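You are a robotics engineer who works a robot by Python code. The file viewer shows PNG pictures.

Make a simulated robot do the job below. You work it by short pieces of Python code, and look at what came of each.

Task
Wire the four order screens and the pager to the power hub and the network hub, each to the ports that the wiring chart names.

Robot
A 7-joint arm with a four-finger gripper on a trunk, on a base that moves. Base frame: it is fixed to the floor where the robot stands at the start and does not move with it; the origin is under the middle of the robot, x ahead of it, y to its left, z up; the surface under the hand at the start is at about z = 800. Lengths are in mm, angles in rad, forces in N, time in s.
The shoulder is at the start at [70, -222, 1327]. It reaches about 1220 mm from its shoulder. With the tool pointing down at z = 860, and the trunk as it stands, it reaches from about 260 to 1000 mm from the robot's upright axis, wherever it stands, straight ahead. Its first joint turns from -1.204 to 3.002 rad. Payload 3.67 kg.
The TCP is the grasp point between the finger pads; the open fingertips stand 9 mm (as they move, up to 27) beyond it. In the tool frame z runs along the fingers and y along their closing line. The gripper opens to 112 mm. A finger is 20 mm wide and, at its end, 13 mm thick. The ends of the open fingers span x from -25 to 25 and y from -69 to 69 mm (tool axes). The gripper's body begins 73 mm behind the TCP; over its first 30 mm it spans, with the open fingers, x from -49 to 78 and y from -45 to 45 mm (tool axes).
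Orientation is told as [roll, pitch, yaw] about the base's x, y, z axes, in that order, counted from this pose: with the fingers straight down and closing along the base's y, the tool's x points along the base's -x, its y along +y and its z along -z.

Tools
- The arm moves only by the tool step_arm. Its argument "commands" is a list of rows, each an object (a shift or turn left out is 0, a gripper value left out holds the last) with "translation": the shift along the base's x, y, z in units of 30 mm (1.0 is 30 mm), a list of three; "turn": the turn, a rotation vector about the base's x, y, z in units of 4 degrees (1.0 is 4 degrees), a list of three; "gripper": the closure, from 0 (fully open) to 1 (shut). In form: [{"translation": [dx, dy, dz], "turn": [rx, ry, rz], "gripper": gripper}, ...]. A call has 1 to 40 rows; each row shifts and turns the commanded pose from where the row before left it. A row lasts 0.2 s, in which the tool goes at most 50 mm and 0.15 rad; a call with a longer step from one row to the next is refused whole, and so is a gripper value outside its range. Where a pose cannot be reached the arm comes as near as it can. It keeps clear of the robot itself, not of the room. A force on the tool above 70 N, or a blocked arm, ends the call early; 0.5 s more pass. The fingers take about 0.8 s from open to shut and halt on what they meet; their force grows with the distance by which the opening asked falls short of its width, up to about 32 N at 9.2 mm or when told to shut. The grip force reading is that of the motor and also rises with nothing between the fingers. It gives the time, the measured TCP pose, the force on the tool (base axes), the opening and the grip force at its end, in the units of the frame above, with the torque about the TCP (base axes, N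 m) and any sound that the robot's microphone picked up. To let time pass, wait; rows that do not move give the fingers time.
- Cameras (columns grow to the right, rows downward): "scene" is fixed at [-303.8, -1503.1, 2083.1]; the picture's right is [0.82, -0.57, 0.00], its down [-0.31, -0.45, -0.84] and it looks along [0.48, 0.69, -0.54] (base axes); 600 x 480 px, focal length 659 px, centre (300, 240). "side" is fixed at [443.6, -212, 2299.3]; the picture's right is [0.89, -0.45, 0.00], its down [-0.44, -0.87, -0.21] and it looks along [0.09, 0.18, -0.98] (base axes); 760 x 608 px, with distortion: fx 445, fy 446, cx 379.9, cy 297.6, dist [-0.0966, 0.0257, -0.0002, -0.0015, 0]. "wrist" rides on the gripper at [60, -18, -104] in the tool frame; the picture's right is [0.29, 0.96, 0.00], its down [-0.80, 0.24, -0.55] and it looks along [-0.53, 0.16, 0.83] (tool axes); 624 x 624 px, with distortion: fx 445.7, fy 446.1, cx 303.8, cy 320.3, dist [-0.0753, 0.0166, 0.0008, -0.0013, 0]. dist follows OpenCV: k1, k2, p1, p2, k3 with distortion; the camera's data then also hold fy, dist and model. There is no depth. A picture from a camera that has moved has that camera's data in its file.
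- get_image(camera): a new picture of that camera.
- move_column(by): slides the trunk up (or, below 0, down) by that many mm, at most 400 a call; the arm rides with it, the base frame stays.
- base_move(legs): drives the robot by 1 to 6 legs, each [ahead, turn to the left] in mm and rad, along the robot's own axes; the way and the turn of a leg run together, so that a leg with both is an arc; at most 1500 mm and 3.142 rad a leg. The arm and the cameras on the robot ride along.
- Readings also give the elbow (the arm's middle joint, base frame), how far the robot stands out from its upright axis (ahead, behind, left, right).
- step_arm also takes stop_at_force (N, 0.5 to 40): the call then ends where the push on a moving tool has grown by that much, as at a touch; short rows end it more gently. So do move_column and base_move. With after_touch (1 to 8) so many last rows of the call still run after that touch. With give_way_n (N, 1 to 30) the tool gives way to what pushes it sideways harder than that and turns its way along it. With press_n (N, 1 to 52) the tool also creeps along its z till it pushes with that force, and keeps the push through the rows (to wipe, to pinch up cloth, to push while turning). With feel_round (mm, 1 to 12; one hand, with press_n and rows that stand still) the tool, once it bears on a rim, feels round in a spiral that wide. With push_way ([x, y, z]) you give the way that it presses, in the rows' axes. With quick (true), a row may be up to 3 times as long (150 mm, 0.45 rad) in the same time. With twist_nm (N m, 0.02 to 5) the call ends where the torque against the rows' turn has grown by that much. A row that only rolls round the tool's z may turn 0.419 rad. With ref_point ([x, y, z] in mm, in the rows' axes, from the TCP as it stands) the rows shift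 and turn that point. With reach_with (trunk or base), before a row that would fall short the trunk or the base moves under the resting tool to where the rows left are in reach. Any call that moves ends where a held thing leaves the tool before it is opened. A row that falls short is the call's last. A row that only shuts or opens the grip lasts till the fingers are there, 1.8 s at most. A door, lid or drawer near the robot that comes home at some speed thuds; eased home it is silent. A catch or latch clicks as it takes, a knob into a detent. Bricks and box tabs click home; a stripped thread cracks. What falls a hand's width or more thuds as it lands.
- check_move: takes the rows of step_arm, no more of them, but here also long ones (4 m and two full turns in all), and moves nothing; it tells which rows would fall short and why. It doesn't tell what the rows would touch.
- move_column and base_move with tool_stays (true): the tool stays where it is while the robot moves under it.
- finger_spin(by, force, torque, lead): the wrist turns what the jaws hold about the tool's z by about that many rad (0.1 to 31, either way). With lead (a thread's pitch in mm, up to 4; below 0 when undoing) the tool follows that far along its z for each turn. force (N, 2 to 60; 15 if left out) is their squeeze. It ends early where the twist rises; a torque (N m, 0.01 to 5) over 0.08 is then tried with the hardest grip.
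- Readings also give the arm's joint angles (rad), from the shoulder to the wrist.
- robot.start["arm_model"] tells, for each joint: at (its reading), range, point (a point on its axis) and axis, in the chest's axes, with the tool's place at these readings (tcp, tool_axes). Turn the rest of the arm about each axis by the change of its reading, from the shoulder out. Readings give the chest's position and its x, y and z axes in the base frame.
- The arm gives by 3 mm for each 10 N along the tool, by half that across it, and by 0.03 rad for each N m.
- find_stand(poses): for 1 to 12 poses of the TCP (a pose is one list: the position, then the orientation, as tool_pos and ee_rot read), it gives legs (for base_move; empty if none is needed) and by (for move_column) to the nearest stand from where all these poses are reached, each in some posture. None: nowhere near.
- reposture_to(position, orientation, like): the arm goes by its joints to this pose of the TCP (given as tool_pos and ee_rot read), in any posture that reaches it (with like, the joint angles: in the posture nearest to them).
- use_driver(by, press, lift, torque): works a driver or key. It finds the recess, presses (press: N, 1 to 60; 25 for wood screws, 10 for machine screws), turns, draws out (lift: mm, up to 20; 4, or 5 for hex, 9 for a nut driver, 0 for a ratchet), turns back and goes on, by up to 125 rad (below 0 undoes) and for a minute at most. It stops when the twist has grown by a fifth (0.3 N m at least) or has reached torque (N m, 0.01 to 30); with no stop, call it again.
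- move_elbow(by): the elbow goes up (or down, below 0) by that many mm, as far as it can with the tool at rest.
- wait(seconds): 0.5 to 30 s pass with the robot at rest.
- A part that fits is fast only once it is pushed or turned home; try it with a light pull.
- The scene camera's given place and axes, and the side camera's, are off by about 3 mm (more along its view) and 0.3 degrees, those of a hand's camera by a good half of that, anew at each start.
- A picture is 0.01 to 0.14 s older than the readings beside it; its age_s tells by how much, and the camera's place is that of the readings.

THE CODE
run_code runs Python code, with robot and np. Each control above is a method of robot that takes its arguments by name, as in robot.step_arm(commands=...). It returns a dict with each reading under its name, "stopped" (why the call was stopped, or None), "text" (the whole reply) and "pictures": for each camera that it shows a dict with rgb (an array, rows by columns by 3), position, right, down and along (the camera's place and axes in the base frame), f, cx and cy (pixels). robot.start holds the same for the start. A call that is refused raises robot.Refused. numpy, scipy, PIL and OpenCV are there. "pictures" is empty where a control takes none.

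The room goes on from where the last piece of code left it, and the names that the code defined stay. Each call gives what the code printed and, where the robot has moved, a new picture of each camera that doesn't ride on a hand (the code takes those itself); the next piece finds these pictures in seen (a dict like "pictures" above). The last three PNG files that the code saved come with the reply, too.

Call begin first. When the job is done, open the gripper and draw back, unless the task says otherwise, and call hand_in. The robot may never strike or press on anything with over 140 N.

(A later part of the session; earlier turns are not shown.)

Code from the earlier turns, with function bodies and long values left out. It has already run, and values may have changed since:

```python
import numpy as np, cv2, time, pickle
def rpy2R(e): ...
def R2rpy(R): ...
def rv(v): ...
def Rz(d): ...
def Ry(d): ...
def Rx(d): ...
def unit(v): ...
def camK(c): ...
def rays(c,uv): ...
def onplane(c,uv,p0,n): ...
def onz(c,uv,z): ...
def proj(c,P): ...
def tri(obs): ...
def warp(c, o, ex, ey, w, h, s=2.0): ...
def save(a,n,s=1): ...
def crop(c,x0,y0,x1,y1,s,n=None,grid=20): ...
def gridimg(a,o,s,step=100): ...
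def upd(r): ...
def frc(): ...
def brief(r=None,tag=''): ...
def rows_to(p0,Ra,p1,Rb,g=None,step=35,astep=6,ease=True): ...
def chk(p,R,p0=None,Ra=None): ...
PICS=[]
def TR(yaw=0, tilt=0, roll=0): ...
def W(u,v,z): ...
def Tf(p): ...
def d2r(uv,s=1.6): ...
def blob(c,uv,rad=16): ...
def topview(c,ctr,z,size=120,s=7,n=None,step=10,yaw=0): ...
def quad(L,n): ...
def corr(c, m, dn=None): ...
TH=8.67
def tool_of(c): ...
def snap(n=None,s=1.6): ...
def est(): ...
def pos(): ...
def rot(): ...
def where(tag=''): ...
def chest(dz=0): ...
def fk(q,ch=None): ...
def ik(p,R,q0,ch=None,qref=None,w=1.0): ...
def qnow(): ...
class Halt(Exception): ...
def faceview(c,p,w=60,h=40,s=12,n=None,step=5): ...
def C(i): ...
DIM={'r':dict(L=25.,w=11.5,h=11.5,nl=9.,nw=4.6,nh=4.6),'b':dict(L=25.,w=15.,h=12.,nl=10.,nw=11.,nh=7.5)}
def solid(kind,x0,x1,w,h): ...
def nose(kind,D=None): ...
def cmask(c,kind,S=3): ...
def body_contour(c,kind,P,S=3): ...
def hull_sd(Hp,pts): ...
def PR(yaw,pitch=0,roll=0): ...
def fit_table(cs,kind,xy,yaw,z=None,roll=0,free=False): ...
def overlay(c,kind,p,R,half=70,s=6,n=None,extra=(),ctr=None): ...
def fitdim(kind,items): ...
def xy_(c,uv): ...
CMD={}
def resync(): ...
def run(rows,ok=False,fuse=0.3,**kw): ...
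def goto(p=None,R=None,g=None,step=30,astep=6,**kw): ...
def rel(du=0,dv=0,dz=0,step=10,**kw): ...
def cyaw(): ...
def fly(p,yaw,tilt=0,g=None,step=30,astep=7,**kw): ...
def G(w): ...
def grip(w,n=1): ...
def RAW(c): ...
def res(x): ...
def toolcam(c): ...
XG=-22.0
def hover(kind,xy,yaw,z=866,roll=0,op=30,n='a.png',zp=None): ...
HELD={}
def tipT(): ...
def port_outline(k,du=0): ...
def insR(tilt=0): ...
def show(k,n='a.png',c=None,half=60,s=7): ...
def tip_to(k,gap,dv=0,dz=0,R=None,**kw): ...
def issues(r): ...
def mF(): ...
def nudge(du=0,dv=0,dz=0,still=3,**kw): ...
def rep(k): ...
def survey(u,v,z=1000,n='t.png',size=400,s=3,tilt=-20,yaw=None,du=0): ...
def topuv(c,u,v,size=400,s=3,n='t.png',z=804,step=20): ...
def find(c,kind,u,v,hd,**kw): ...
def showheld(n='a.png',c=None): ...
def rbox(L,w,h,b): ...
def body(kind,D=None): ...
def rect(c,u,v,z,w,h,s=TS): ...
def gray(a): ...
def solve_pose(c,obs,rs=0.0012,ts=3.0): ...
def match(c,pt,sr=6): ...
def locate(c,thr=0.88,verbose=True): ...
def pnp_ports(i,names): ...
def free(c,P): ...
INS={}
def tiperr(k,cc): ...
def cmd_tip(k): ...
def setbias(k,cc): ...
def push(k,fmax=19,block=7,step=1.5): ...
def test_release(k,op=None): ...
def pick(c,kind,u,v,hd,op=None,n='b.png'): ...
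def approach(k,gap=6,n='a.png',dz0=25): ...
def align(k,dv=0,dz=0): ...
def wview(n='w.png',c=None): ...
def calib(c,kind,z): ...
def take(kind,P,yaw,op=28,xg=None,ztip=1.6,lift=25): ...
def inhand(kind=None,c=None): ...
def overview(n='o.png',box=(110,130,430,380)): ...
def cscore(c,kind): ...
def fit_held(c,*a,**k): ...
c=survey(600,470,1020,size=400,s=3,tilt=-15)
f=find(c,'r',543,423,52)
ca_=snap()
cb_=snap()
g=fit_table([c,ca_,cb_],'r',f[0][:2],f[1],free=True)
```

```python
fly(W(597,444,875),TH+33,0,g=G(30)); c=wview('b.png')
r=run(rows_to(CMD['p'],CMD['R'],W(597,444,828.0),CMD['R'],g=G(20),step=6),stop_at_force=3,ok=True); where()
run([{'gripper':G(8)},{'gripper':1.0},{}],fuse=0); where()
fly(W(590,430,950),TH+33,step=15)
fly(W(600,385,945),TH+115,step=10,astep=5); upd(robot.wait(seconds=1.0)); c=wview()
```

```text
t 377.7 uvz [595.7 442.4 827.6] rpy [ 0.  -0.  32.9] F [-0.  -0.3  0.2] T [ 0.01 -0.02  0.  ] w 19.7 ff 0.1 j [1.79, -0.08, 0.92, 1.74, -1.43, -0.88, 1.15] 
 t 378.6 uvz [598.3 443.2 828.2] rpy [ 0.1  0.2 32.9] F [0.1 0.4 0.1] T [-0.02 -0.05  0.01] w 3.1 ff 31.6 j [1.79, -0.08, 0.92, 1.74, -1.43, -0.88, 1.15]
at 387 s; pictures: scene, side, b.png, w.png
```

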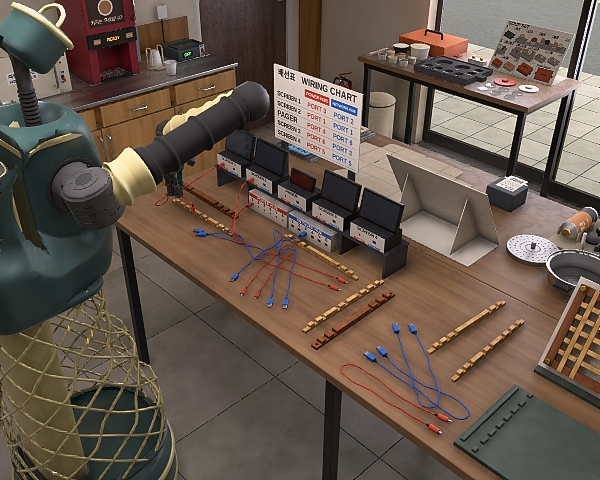

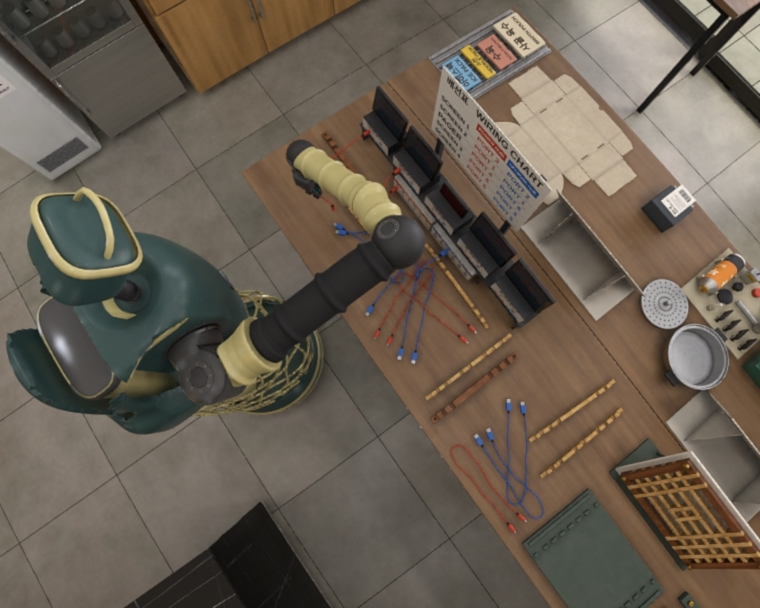

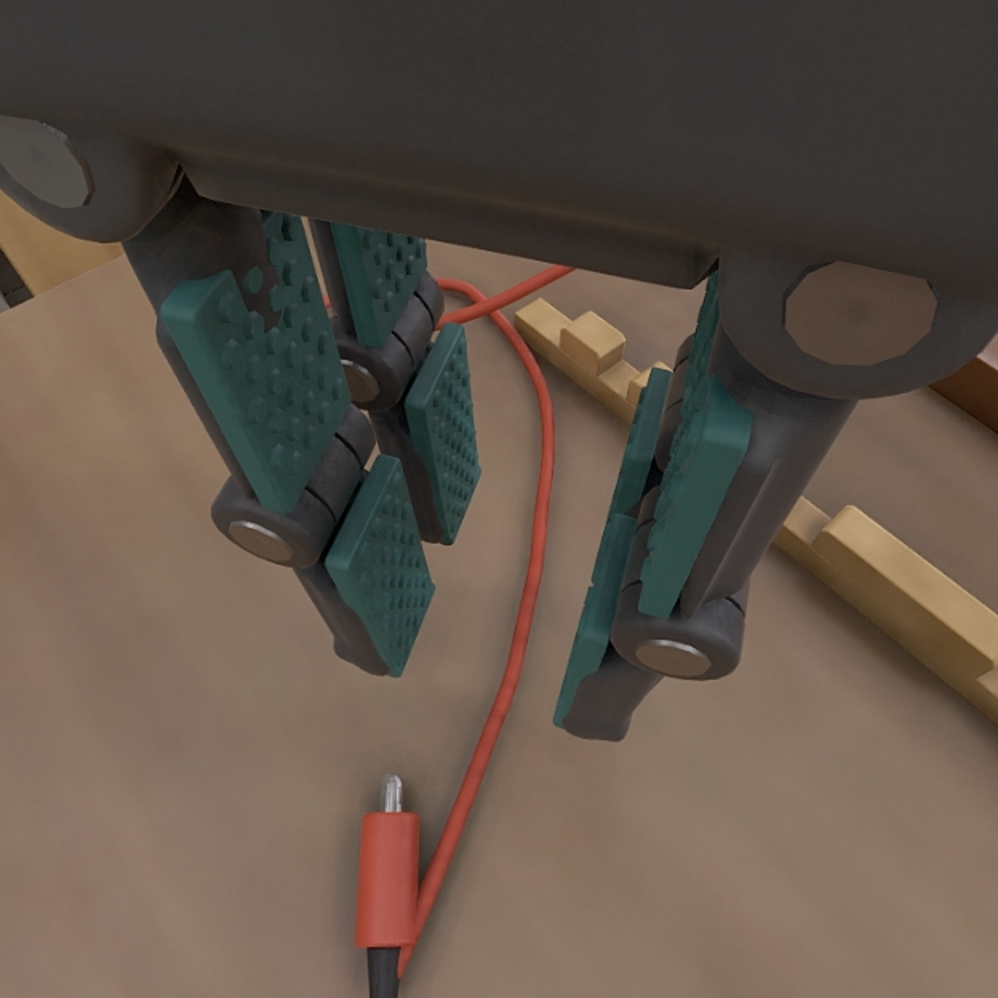

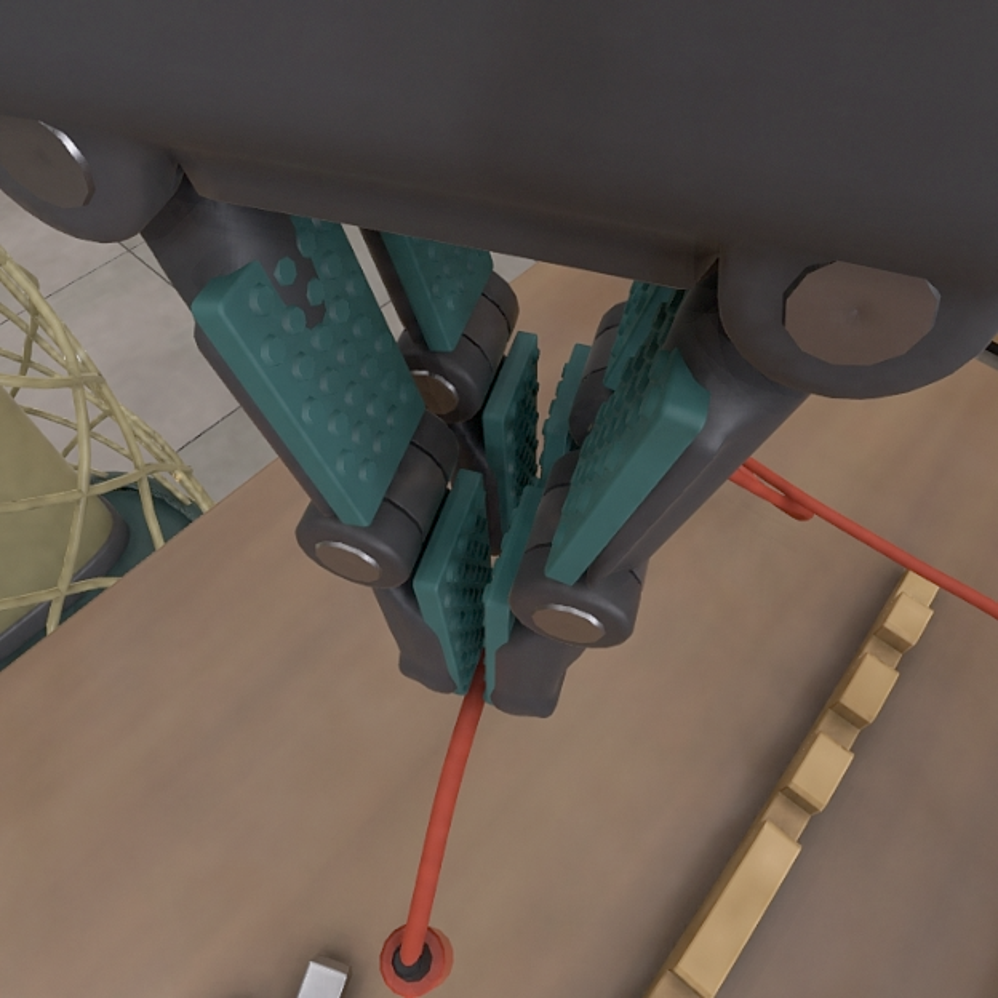

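```python
fly(W(595,395,900),TH+115,step=10)
fly(W(562,465,850),TH+115,step=10)
fly(W(548,495,833),TH+115,step=8); c=wview('b.png')
grip(20,2); rel(dz=50)
c=survey(600,440,1000,size=340,s=3,tilt=-15); where()
```

```text
t 401.4 uvz [600.3 439.7 998.9] rpy [ 0.  15.3 -0. ] F [-0.2 -0.9  0.6] T [ 0.01  0.02 -0.03] w 112.1 ff 0.1 j [1.94, 0.03, 1.08, 1.71, -0.92, -1.11, 1.38]
at 401 s; pictures: scene, side, b.png, t.png
```

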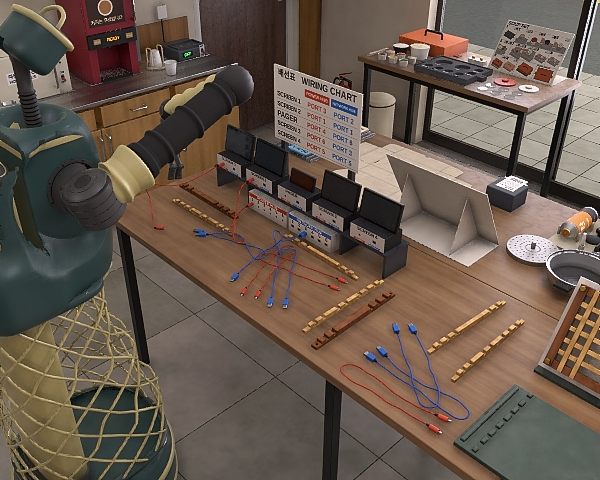

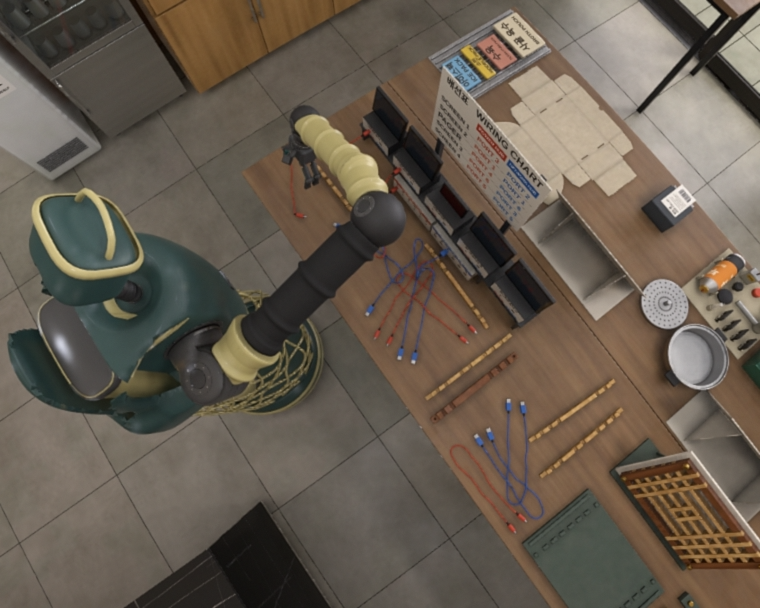

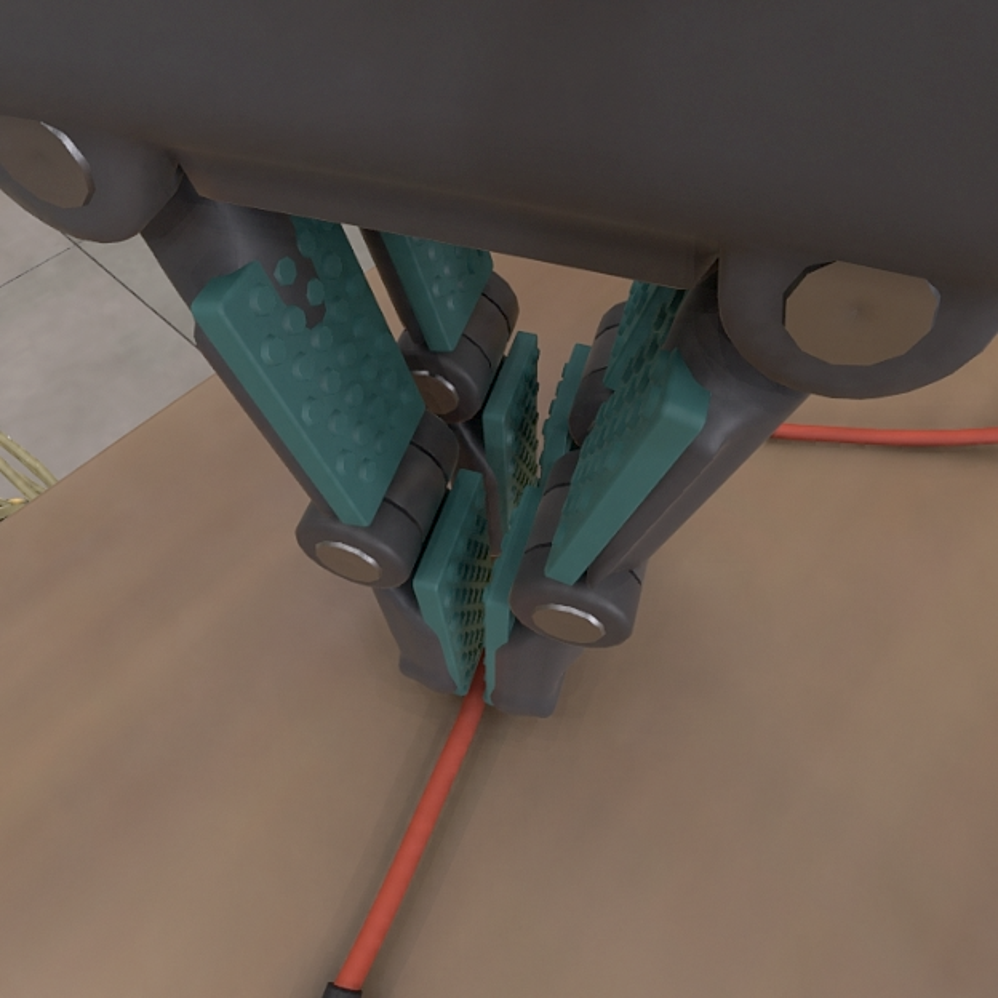

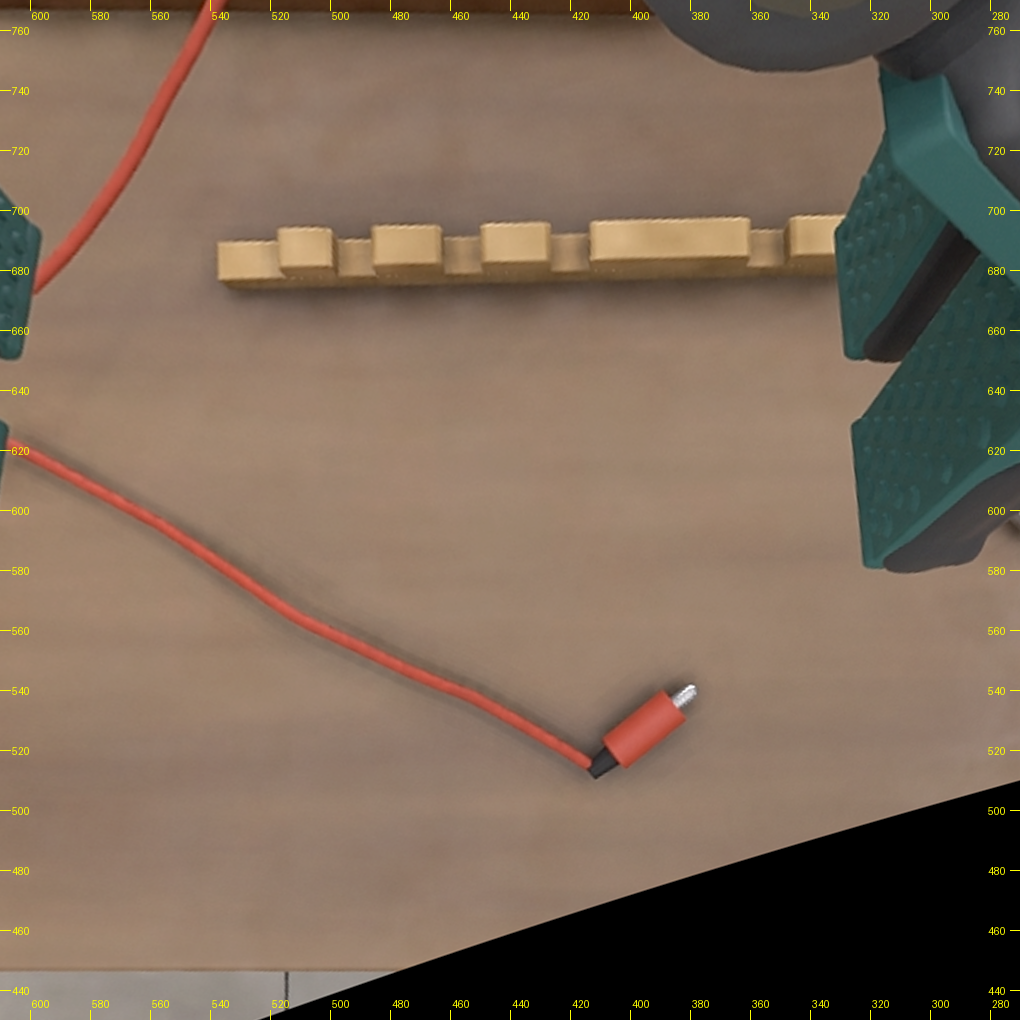

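```python
lib15=r'''
def pick(c,kind,u,v,hd,op=None,n='b.png',xg=None,ztip=1.6,emax=2.0):
    op=op or (30 if kind=='b' else 27)
    f=find(c,kind,u,v,hd)
    if pos()[2]<890: rel(dz=890-pos()[2])
    p=f[0]+Rz(f[1])@[XG,0,0]
    fly([p[0],p[1],900],f[1],g=G(42))
    P,y,e=hover(kind,f[0],f[1],op=30,n=None)
    if e>emax or np.linalg.norm(P[:2]-f[0][:2])>8: overlay(PICS[-1],kind,P,PR(y),110,4,n); raise Halt('poor fit')
    take(kind,P,y,op=op,xg=xg,ztip=ztip); c=inhand(); showheld(n,c)
def push(k,fmax=18,block=7,step=1.5):
    nl=DIM[HELD['k']]['nl']; INS['snap']=False; out=[]
    for i in range(22):
        t=cmd_tip(k)
        du=max(step,-t[0]-1.0)
        F=mF()
        dv=np.clip(F[1]*0.12,-.5,.5) if abs(F[1])>2.8 else 0; dz=np.clip(F[2]*0.12,-.5,.5) if abs(F[2])>3.2 else 0
        r=nudge(du,dv,dz,still=2); F=mF(); t=cmd_tip(k); d=t[0]+F[0]/2.6
        if 'heard' in r['text']: INS['snap']=True
        out.append('%.1f:(%.0f %.0f %.0f)%s'%(d,*F,'*' if 'heard' in r['text'] else ''))
        if -F[0]>block and d<1.2 and not INS['snap']: print(' '.join(out)); print('BLOCKED at the face'); return False
        if -F[0]>fmax or d>nl+4 or np.hypot(F[1],F[2])>12: break
    print(' '.join(out)); return INS['snap']
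'''
open('lib15.py','w').write(lib15); exec(lib15)
pick(c,'r',527,395,-53,op=22,xg=-25,ztip=2.2)
fly(W(600,380,940),TH-40,step=20); where()
fly(W(700,240,950),TH-10,step=20); where(); overview()
```

```text
found uv [527. 396. 806.] heading -51.0 rms 1.08
plug [461.03 470.17 806.  ] yaw -42.1 rms 0.53
  >> ["stopped in row 7: the force on the tool changed by as much as was asked; the commanded pose now lies on the row's line, as far along as the tool got"]
touched t 407.4 uvz [513.5 415.6 831.4] rpy [  0.3   0.1 -50.9] F [-0.6 -0.1  0.1] T [ 0.    0.   -0.01] w 22.3 ff 0.5 j [2.14, -0.38, 0.66, 1.95, -1.12, -0.4, 2.67] 
shut t 409.0 uvz [513.4 415.6 833.6] rpy [  0.1   0.  -51. ] F [ 0.   0.2 -0.7] T [0.   0.03 0.04] w 12.8 ff 31.7 j [2.14, -0.38, 0.66, 1.95, -1.12, -0.41, 2.66] 
held [-26.2    0.76  26.66] pitch,yaw,rms [ 4.01 -0.09  1.34]
 t 412.4 uvz [597.7 378.5 939. ] rpy [ -0.1   0.1 -40.2] F [-0.1  0.3  0.6] T [0.01 0.02 0.01] w 12.8 ff 31.9 j [2.17, -0.09, 0.77, 1.92, -1.04, -0.68, 2.22] 
 t 415.7 uvz [700.3 242.3 949.1] rpy [-0.4 -0.1 -9.7] F [ 0.8 -0.  -0.2] T [0. 0. 0.] w 12.8 ff 31.7 j [2.1, 0.22, 0.74, 1.88, -1.16, -0.82, 1.47]
at 416 s; pictures: scene, side, b.png, o.png
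```

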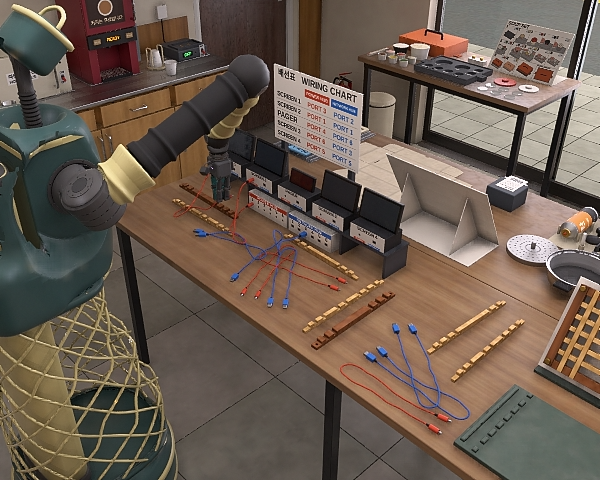

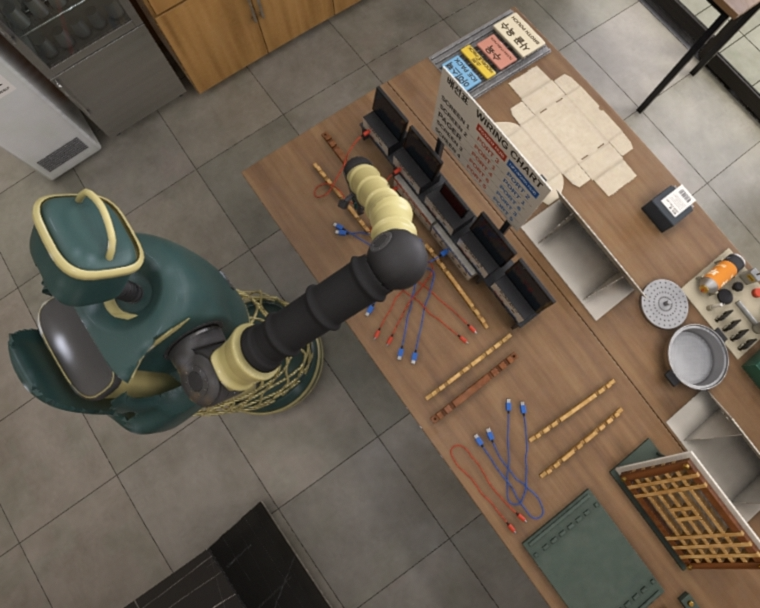

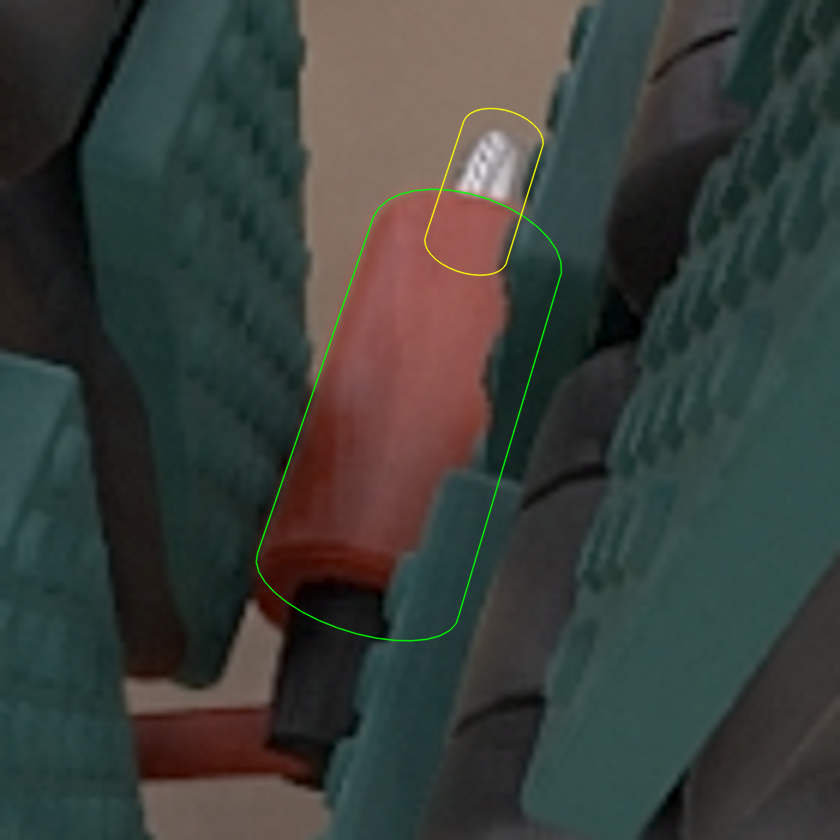

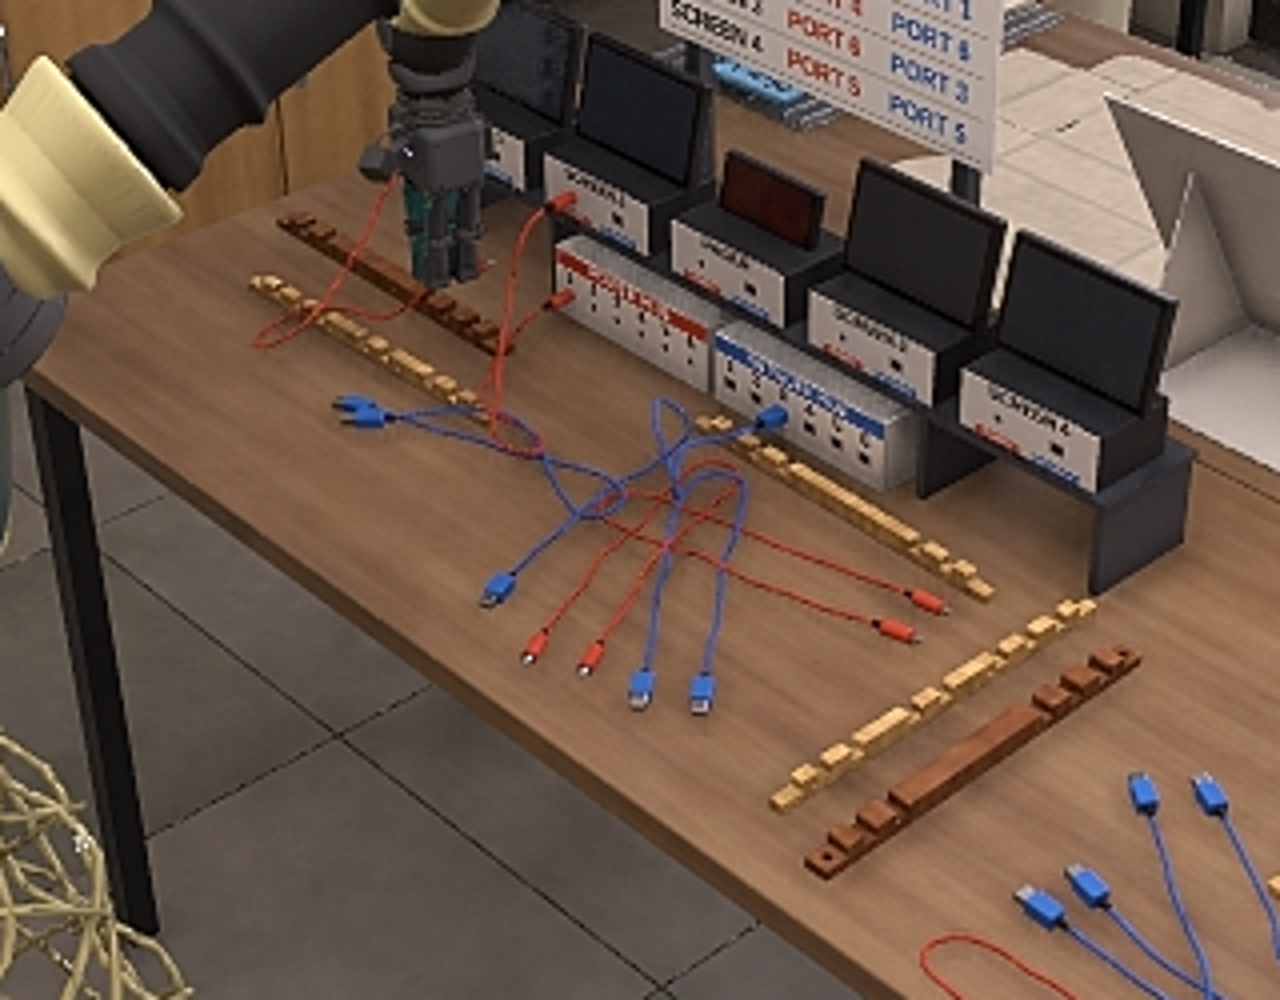

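```python
fly(W(770,170,900),TH,step=15); fly(W(775,160,845),TH,step=10); c=wview('b.png')
r=run(rows_to(CMD['p'],CMD['R'],W(775,160,833.0),CMD['R'],step=3),stop_at_force=2.5,ok=True); where(); c=wview()
```

```text
t 421.9 uvz [775.5 159.7 833.5] rpy [-0.   0.1  0.2] F [-0.   0.4  0. ] T [0.03 0.01 0.01] w 12.8 ff 31.5 j [1.9, 0.31, 0.67, 1.7, -1.26, -0.78, 1.14]
at 422 s; pictures: scene, side, b.png, w.png
```

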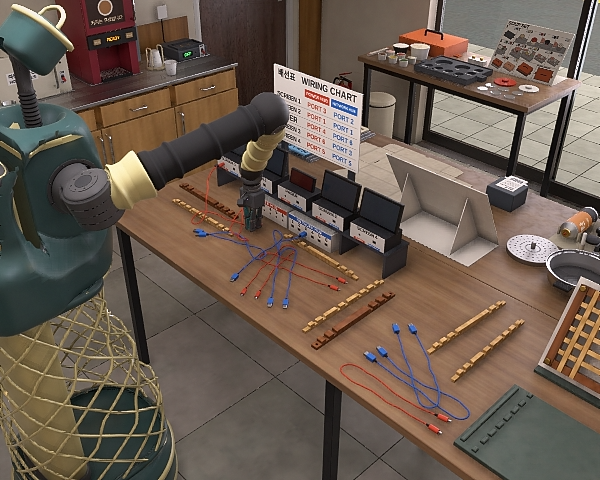

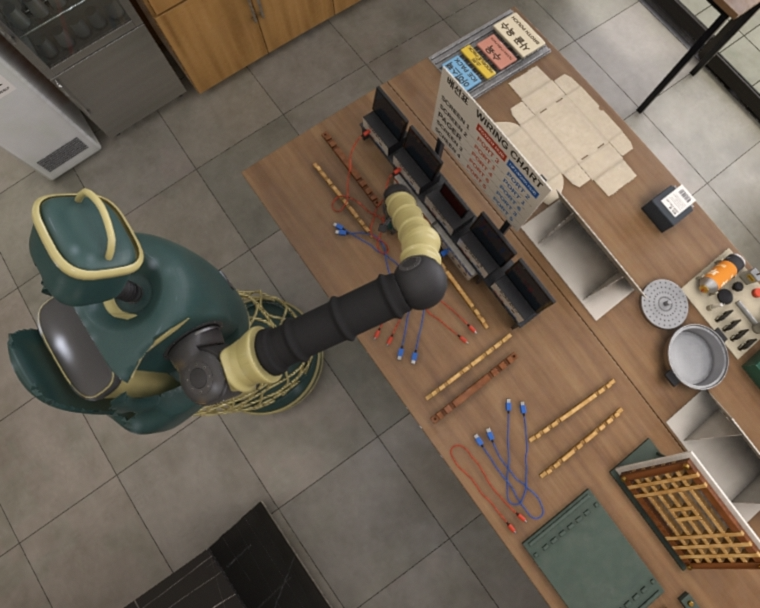

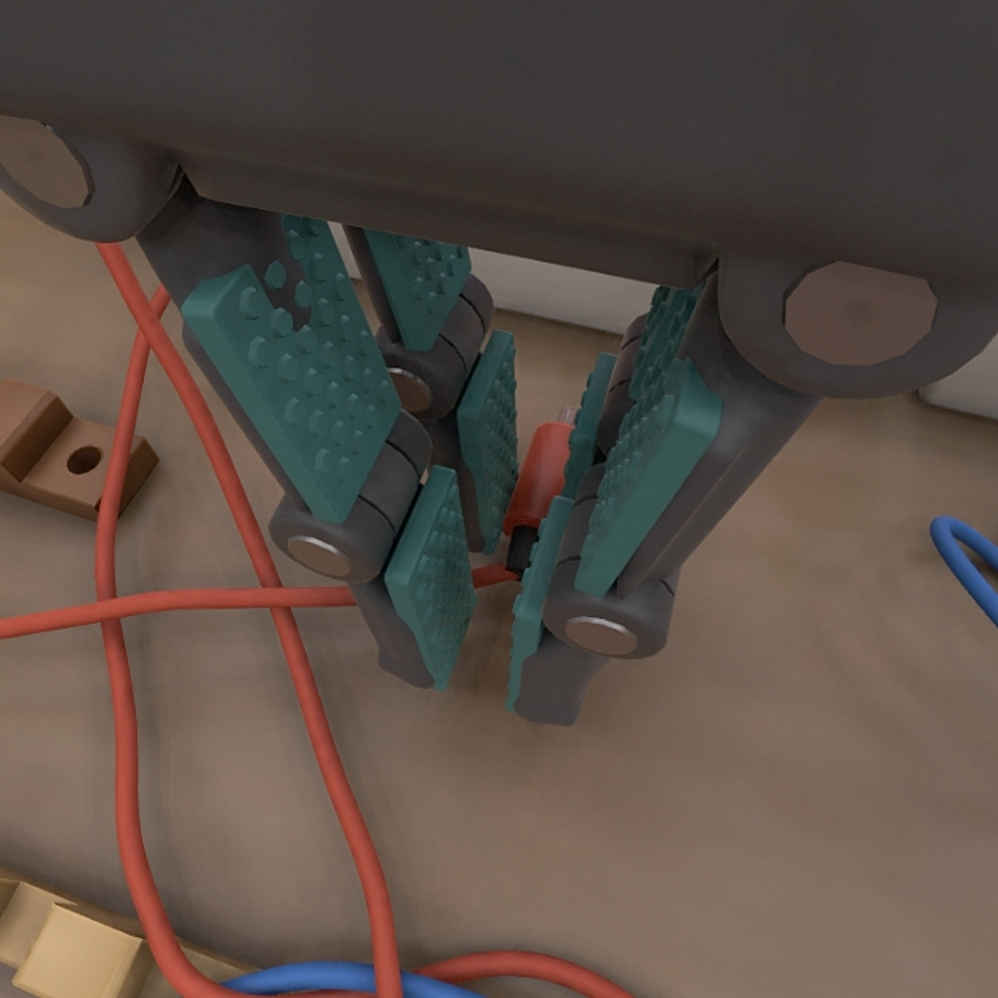

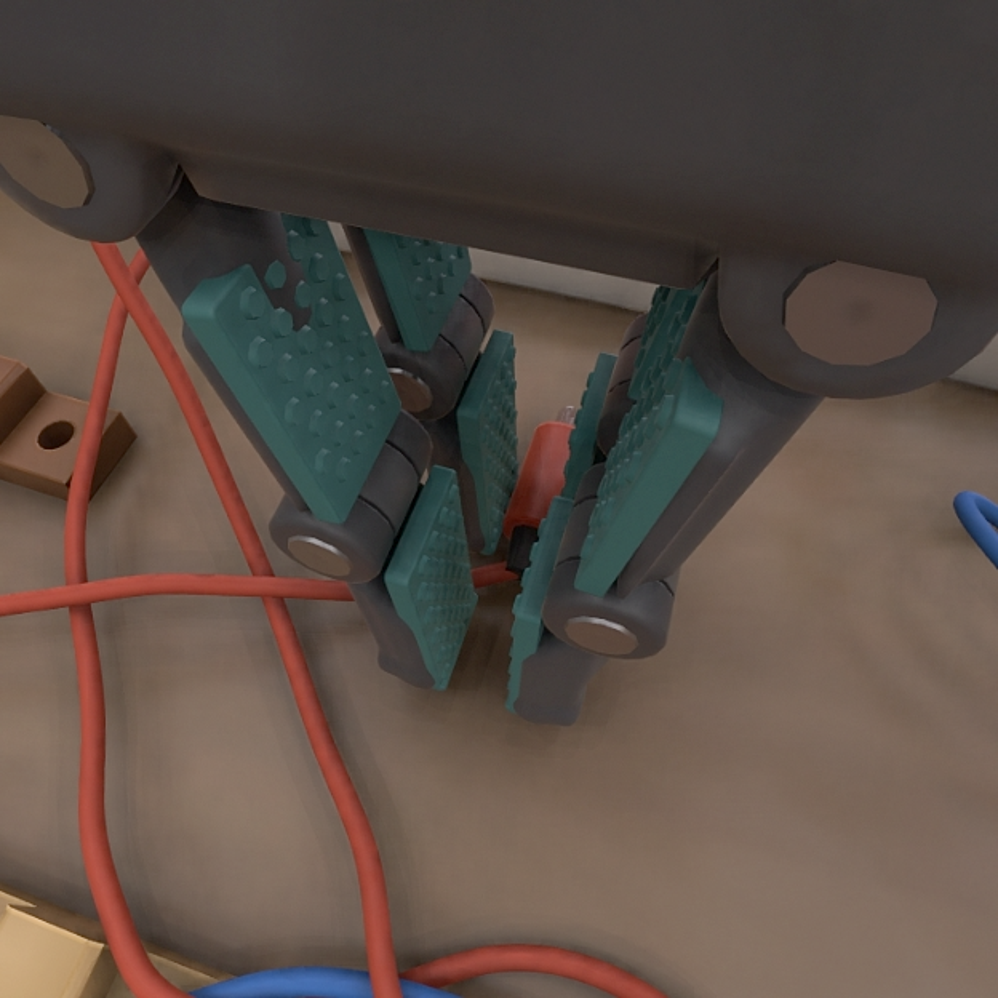

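```python
rel(dz=5)
fly(W(785,160,838),TH-62,step=10,astep=5)
r=run(rows_to(CMD['p'],CMD['R'],W(785,160,833.0),CMD['R'],step=3),stop_at_force=2.5,ok=True)
grip(17.5,2); c=wview('b.png'); where()
f=fit_held(c,'r',[-26,.4,CMD['p'][2]-806],sz=.6,sp=2); print(f[0],f[2:])
```

```text
t 427.8 uvz [784.7 161.  832.8] rpy [  0.   -0.4 -61.8] F [-0.6  0.5  0.6] T [0.01 0.01 0.  ] w 17.6 ff 0.1 j [1.96, 0.21, 0.55, 1.68, -1.09, -0.67, 2.13] 
[-26.46   0.08  25.57] (np.float64(3.0101838968858217), np.float64(-13.712017906262085), np.float64(0.30785616496454393))
at 428 s; pictures: scene, side, b.png
```

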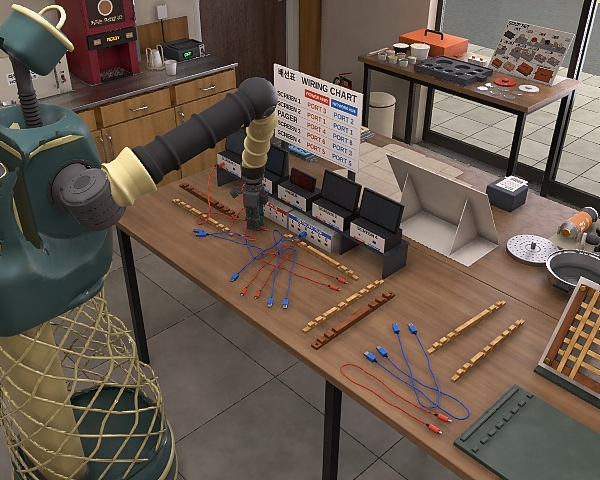

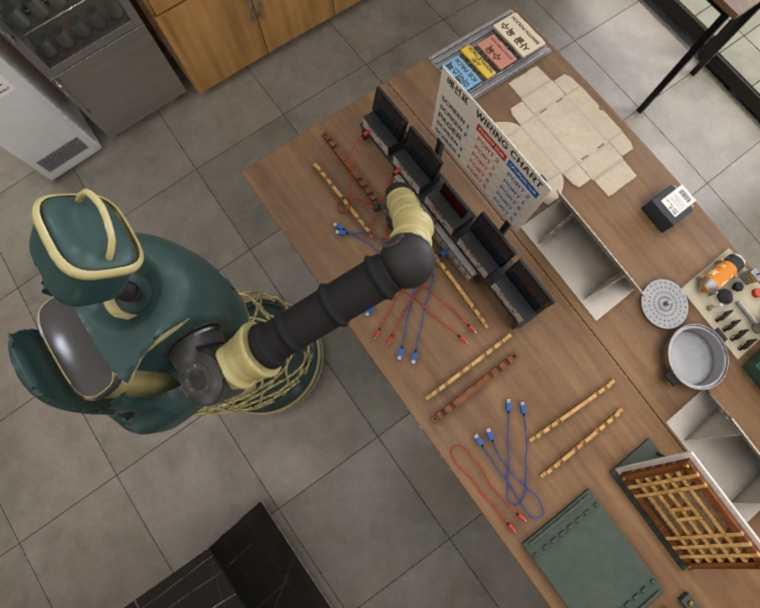

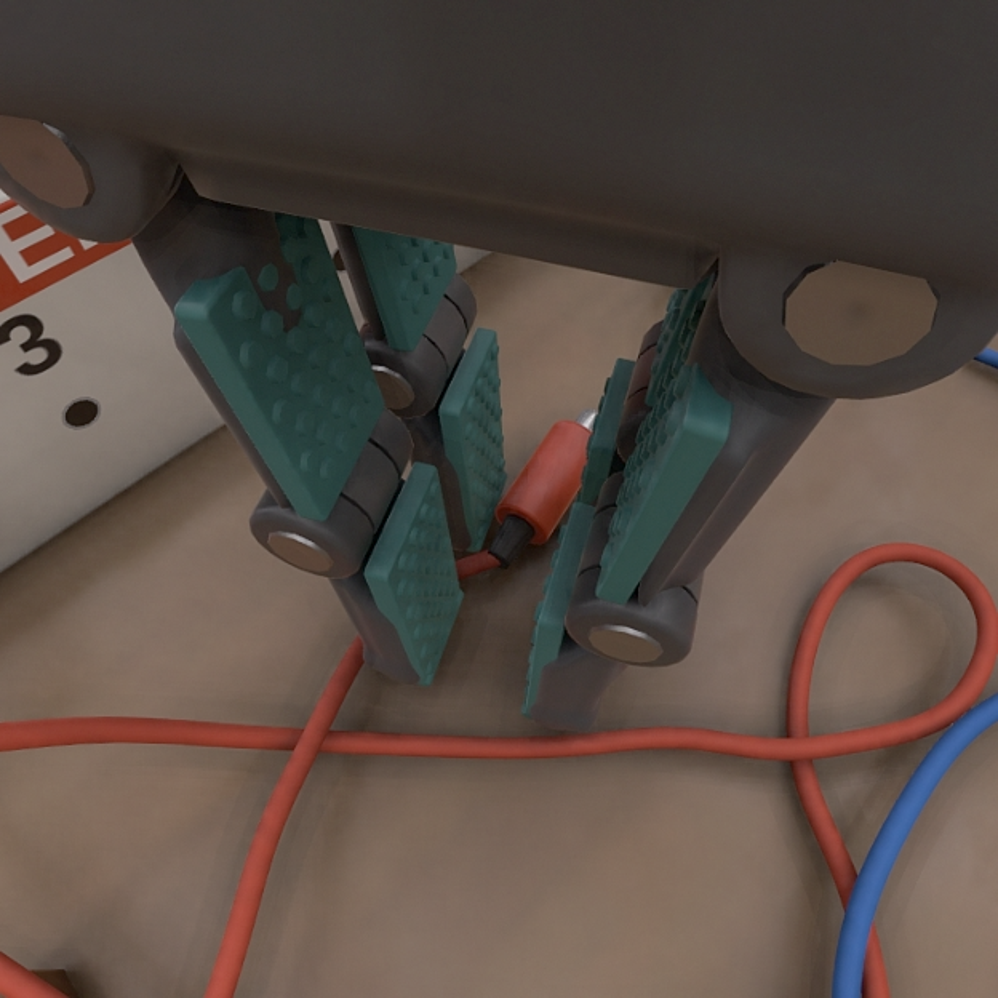

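```python
p=CMD['p']+CMD['R']@[-2.5,0,0]; p[2]=828.6
r=run(rows_to(CMD['p'],CMD['R'],p,CMD['R'],step=1.5),stop_at_force=3,ok=True); where()
run([{'gripper':1.0},{}],fuse=0); where()
HELD.update(k='r',z0=CMD['p'][2]-806,p=np.array([-24,.4,22.6]))
rel(dz=25); c=inhand(); showheld('b.png',c)
fly(W(790,195,875),TH,step=10,astep=5); c=inhand(); wview(c=c); overview()
```

```text
>> ["stopped in row 6: the force on the tool changed by as much as was asked; the commanded pose now lies on the row's line, as far along as the tool got"]
 t 429.8 uvz [787.7 158.4 831. ] rpy [  0.2  -0.2 -61.7] F [ 0.3 -0.   2. ] T [ 0.05 -0.01  0.04] w 17.6 ff 0.0 j [1.96, 0.21, 0.54, 1.67, -1.09, -0.67, 2.13] 
 t 430.6 uvz [787.8 158.1 831. ] rpy [  0.2  -0.2 -61.7] F [-0.2  0.5  1. ] T [ 0.02 -0.02  0.01] w 12.9 ff 31.8 j [1.96, 0.21, 0.54, 1.67, -1.09, -0.67, 2.13] 
held [-22.8   -0.63  13.81] pitch,yaw,rms [12.97  3.06  0.28]
(fit not used)
held [-23.73  -0.46  14.97] pitch,yaw,rms [12.81  2.83  0.66]
at 435 s; pictures: scene, side, b.png, w.png, o.png
```

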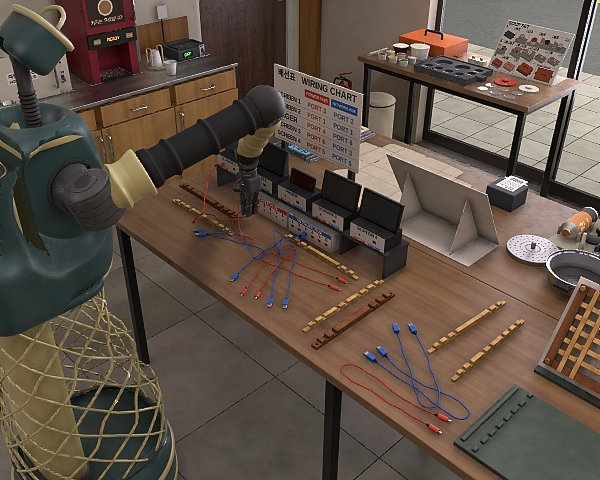

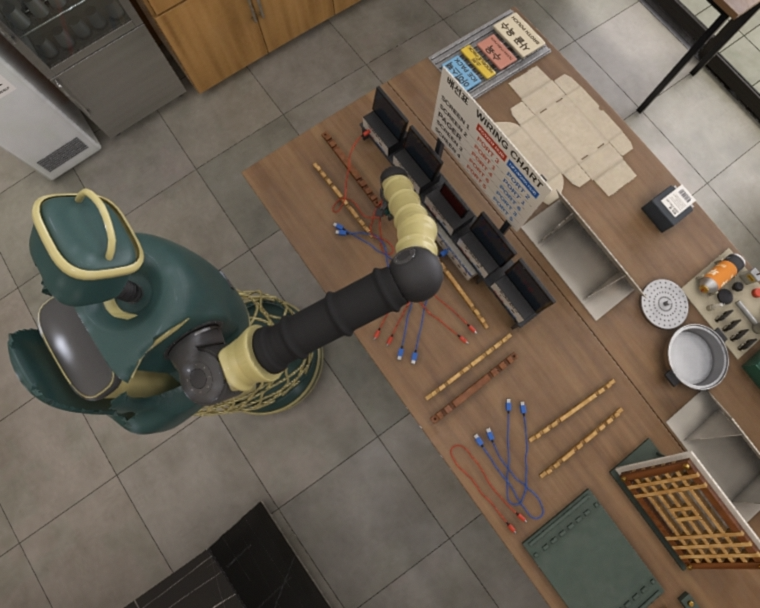

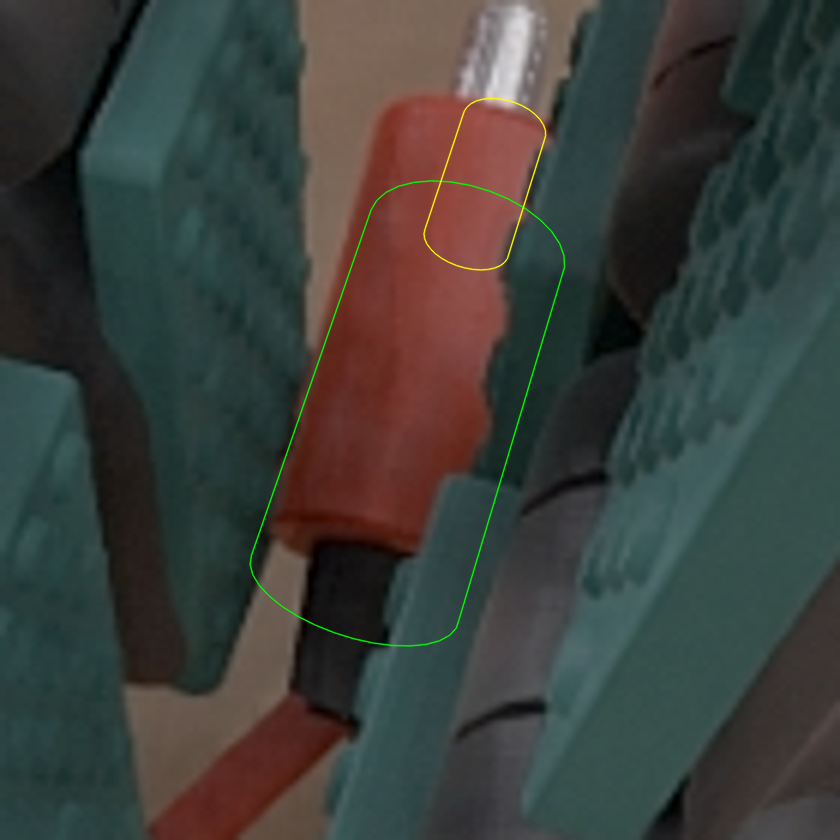

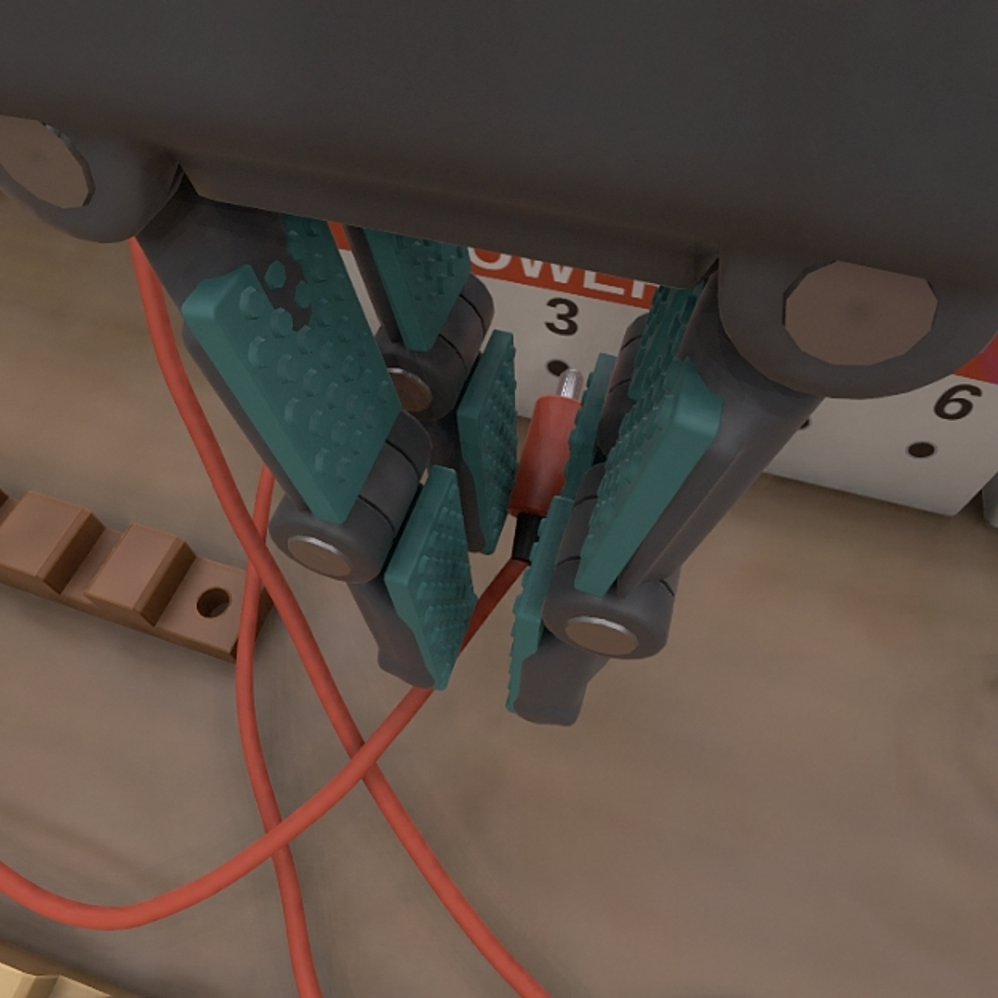

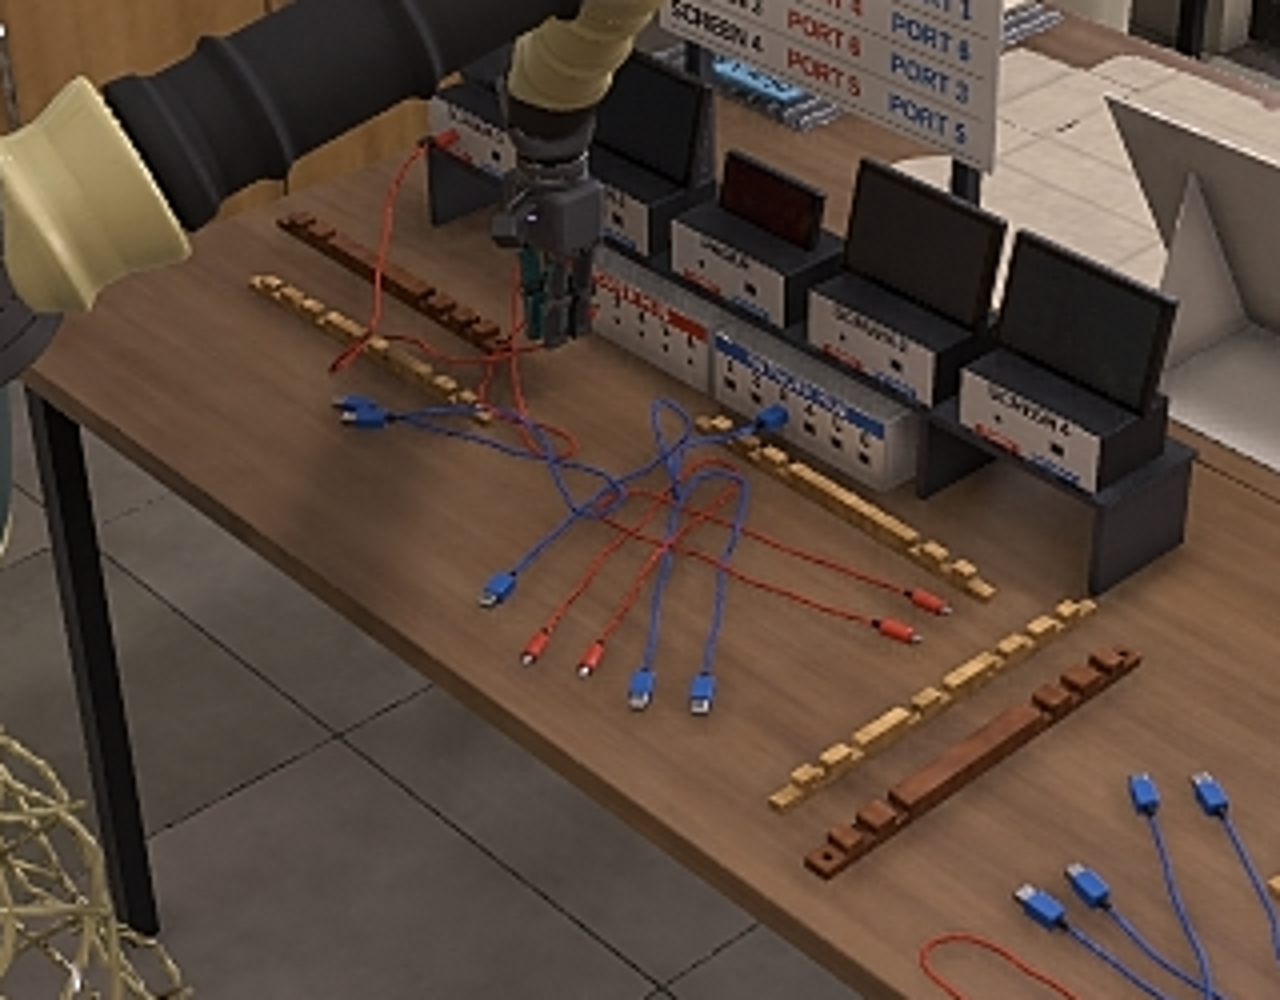

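```python
fly(W(770,140,860),TH-55,step=10,astep=5)
r=run(rows_to(CMD['p'],CMD['R'],W(770,140,838),CMD['R'],step=3),stop_at_force=2.5,ok=True); where()
grip(26,2); rel(dz=35); c=wview()
```

```text
t 440.6 uvz [769.8 140.  837.2] rpy [ -0.2   0.2 -55.3] F [-0.1  0.4 -0.1] T [ 0.    0.01 -0.02] w 12.9 ff 32.0 j [1.98, 0.26, 0.55, 1.73, -1.13, -0.67, 2.04]
at 443 s; pictures: scene, side, w.png
```

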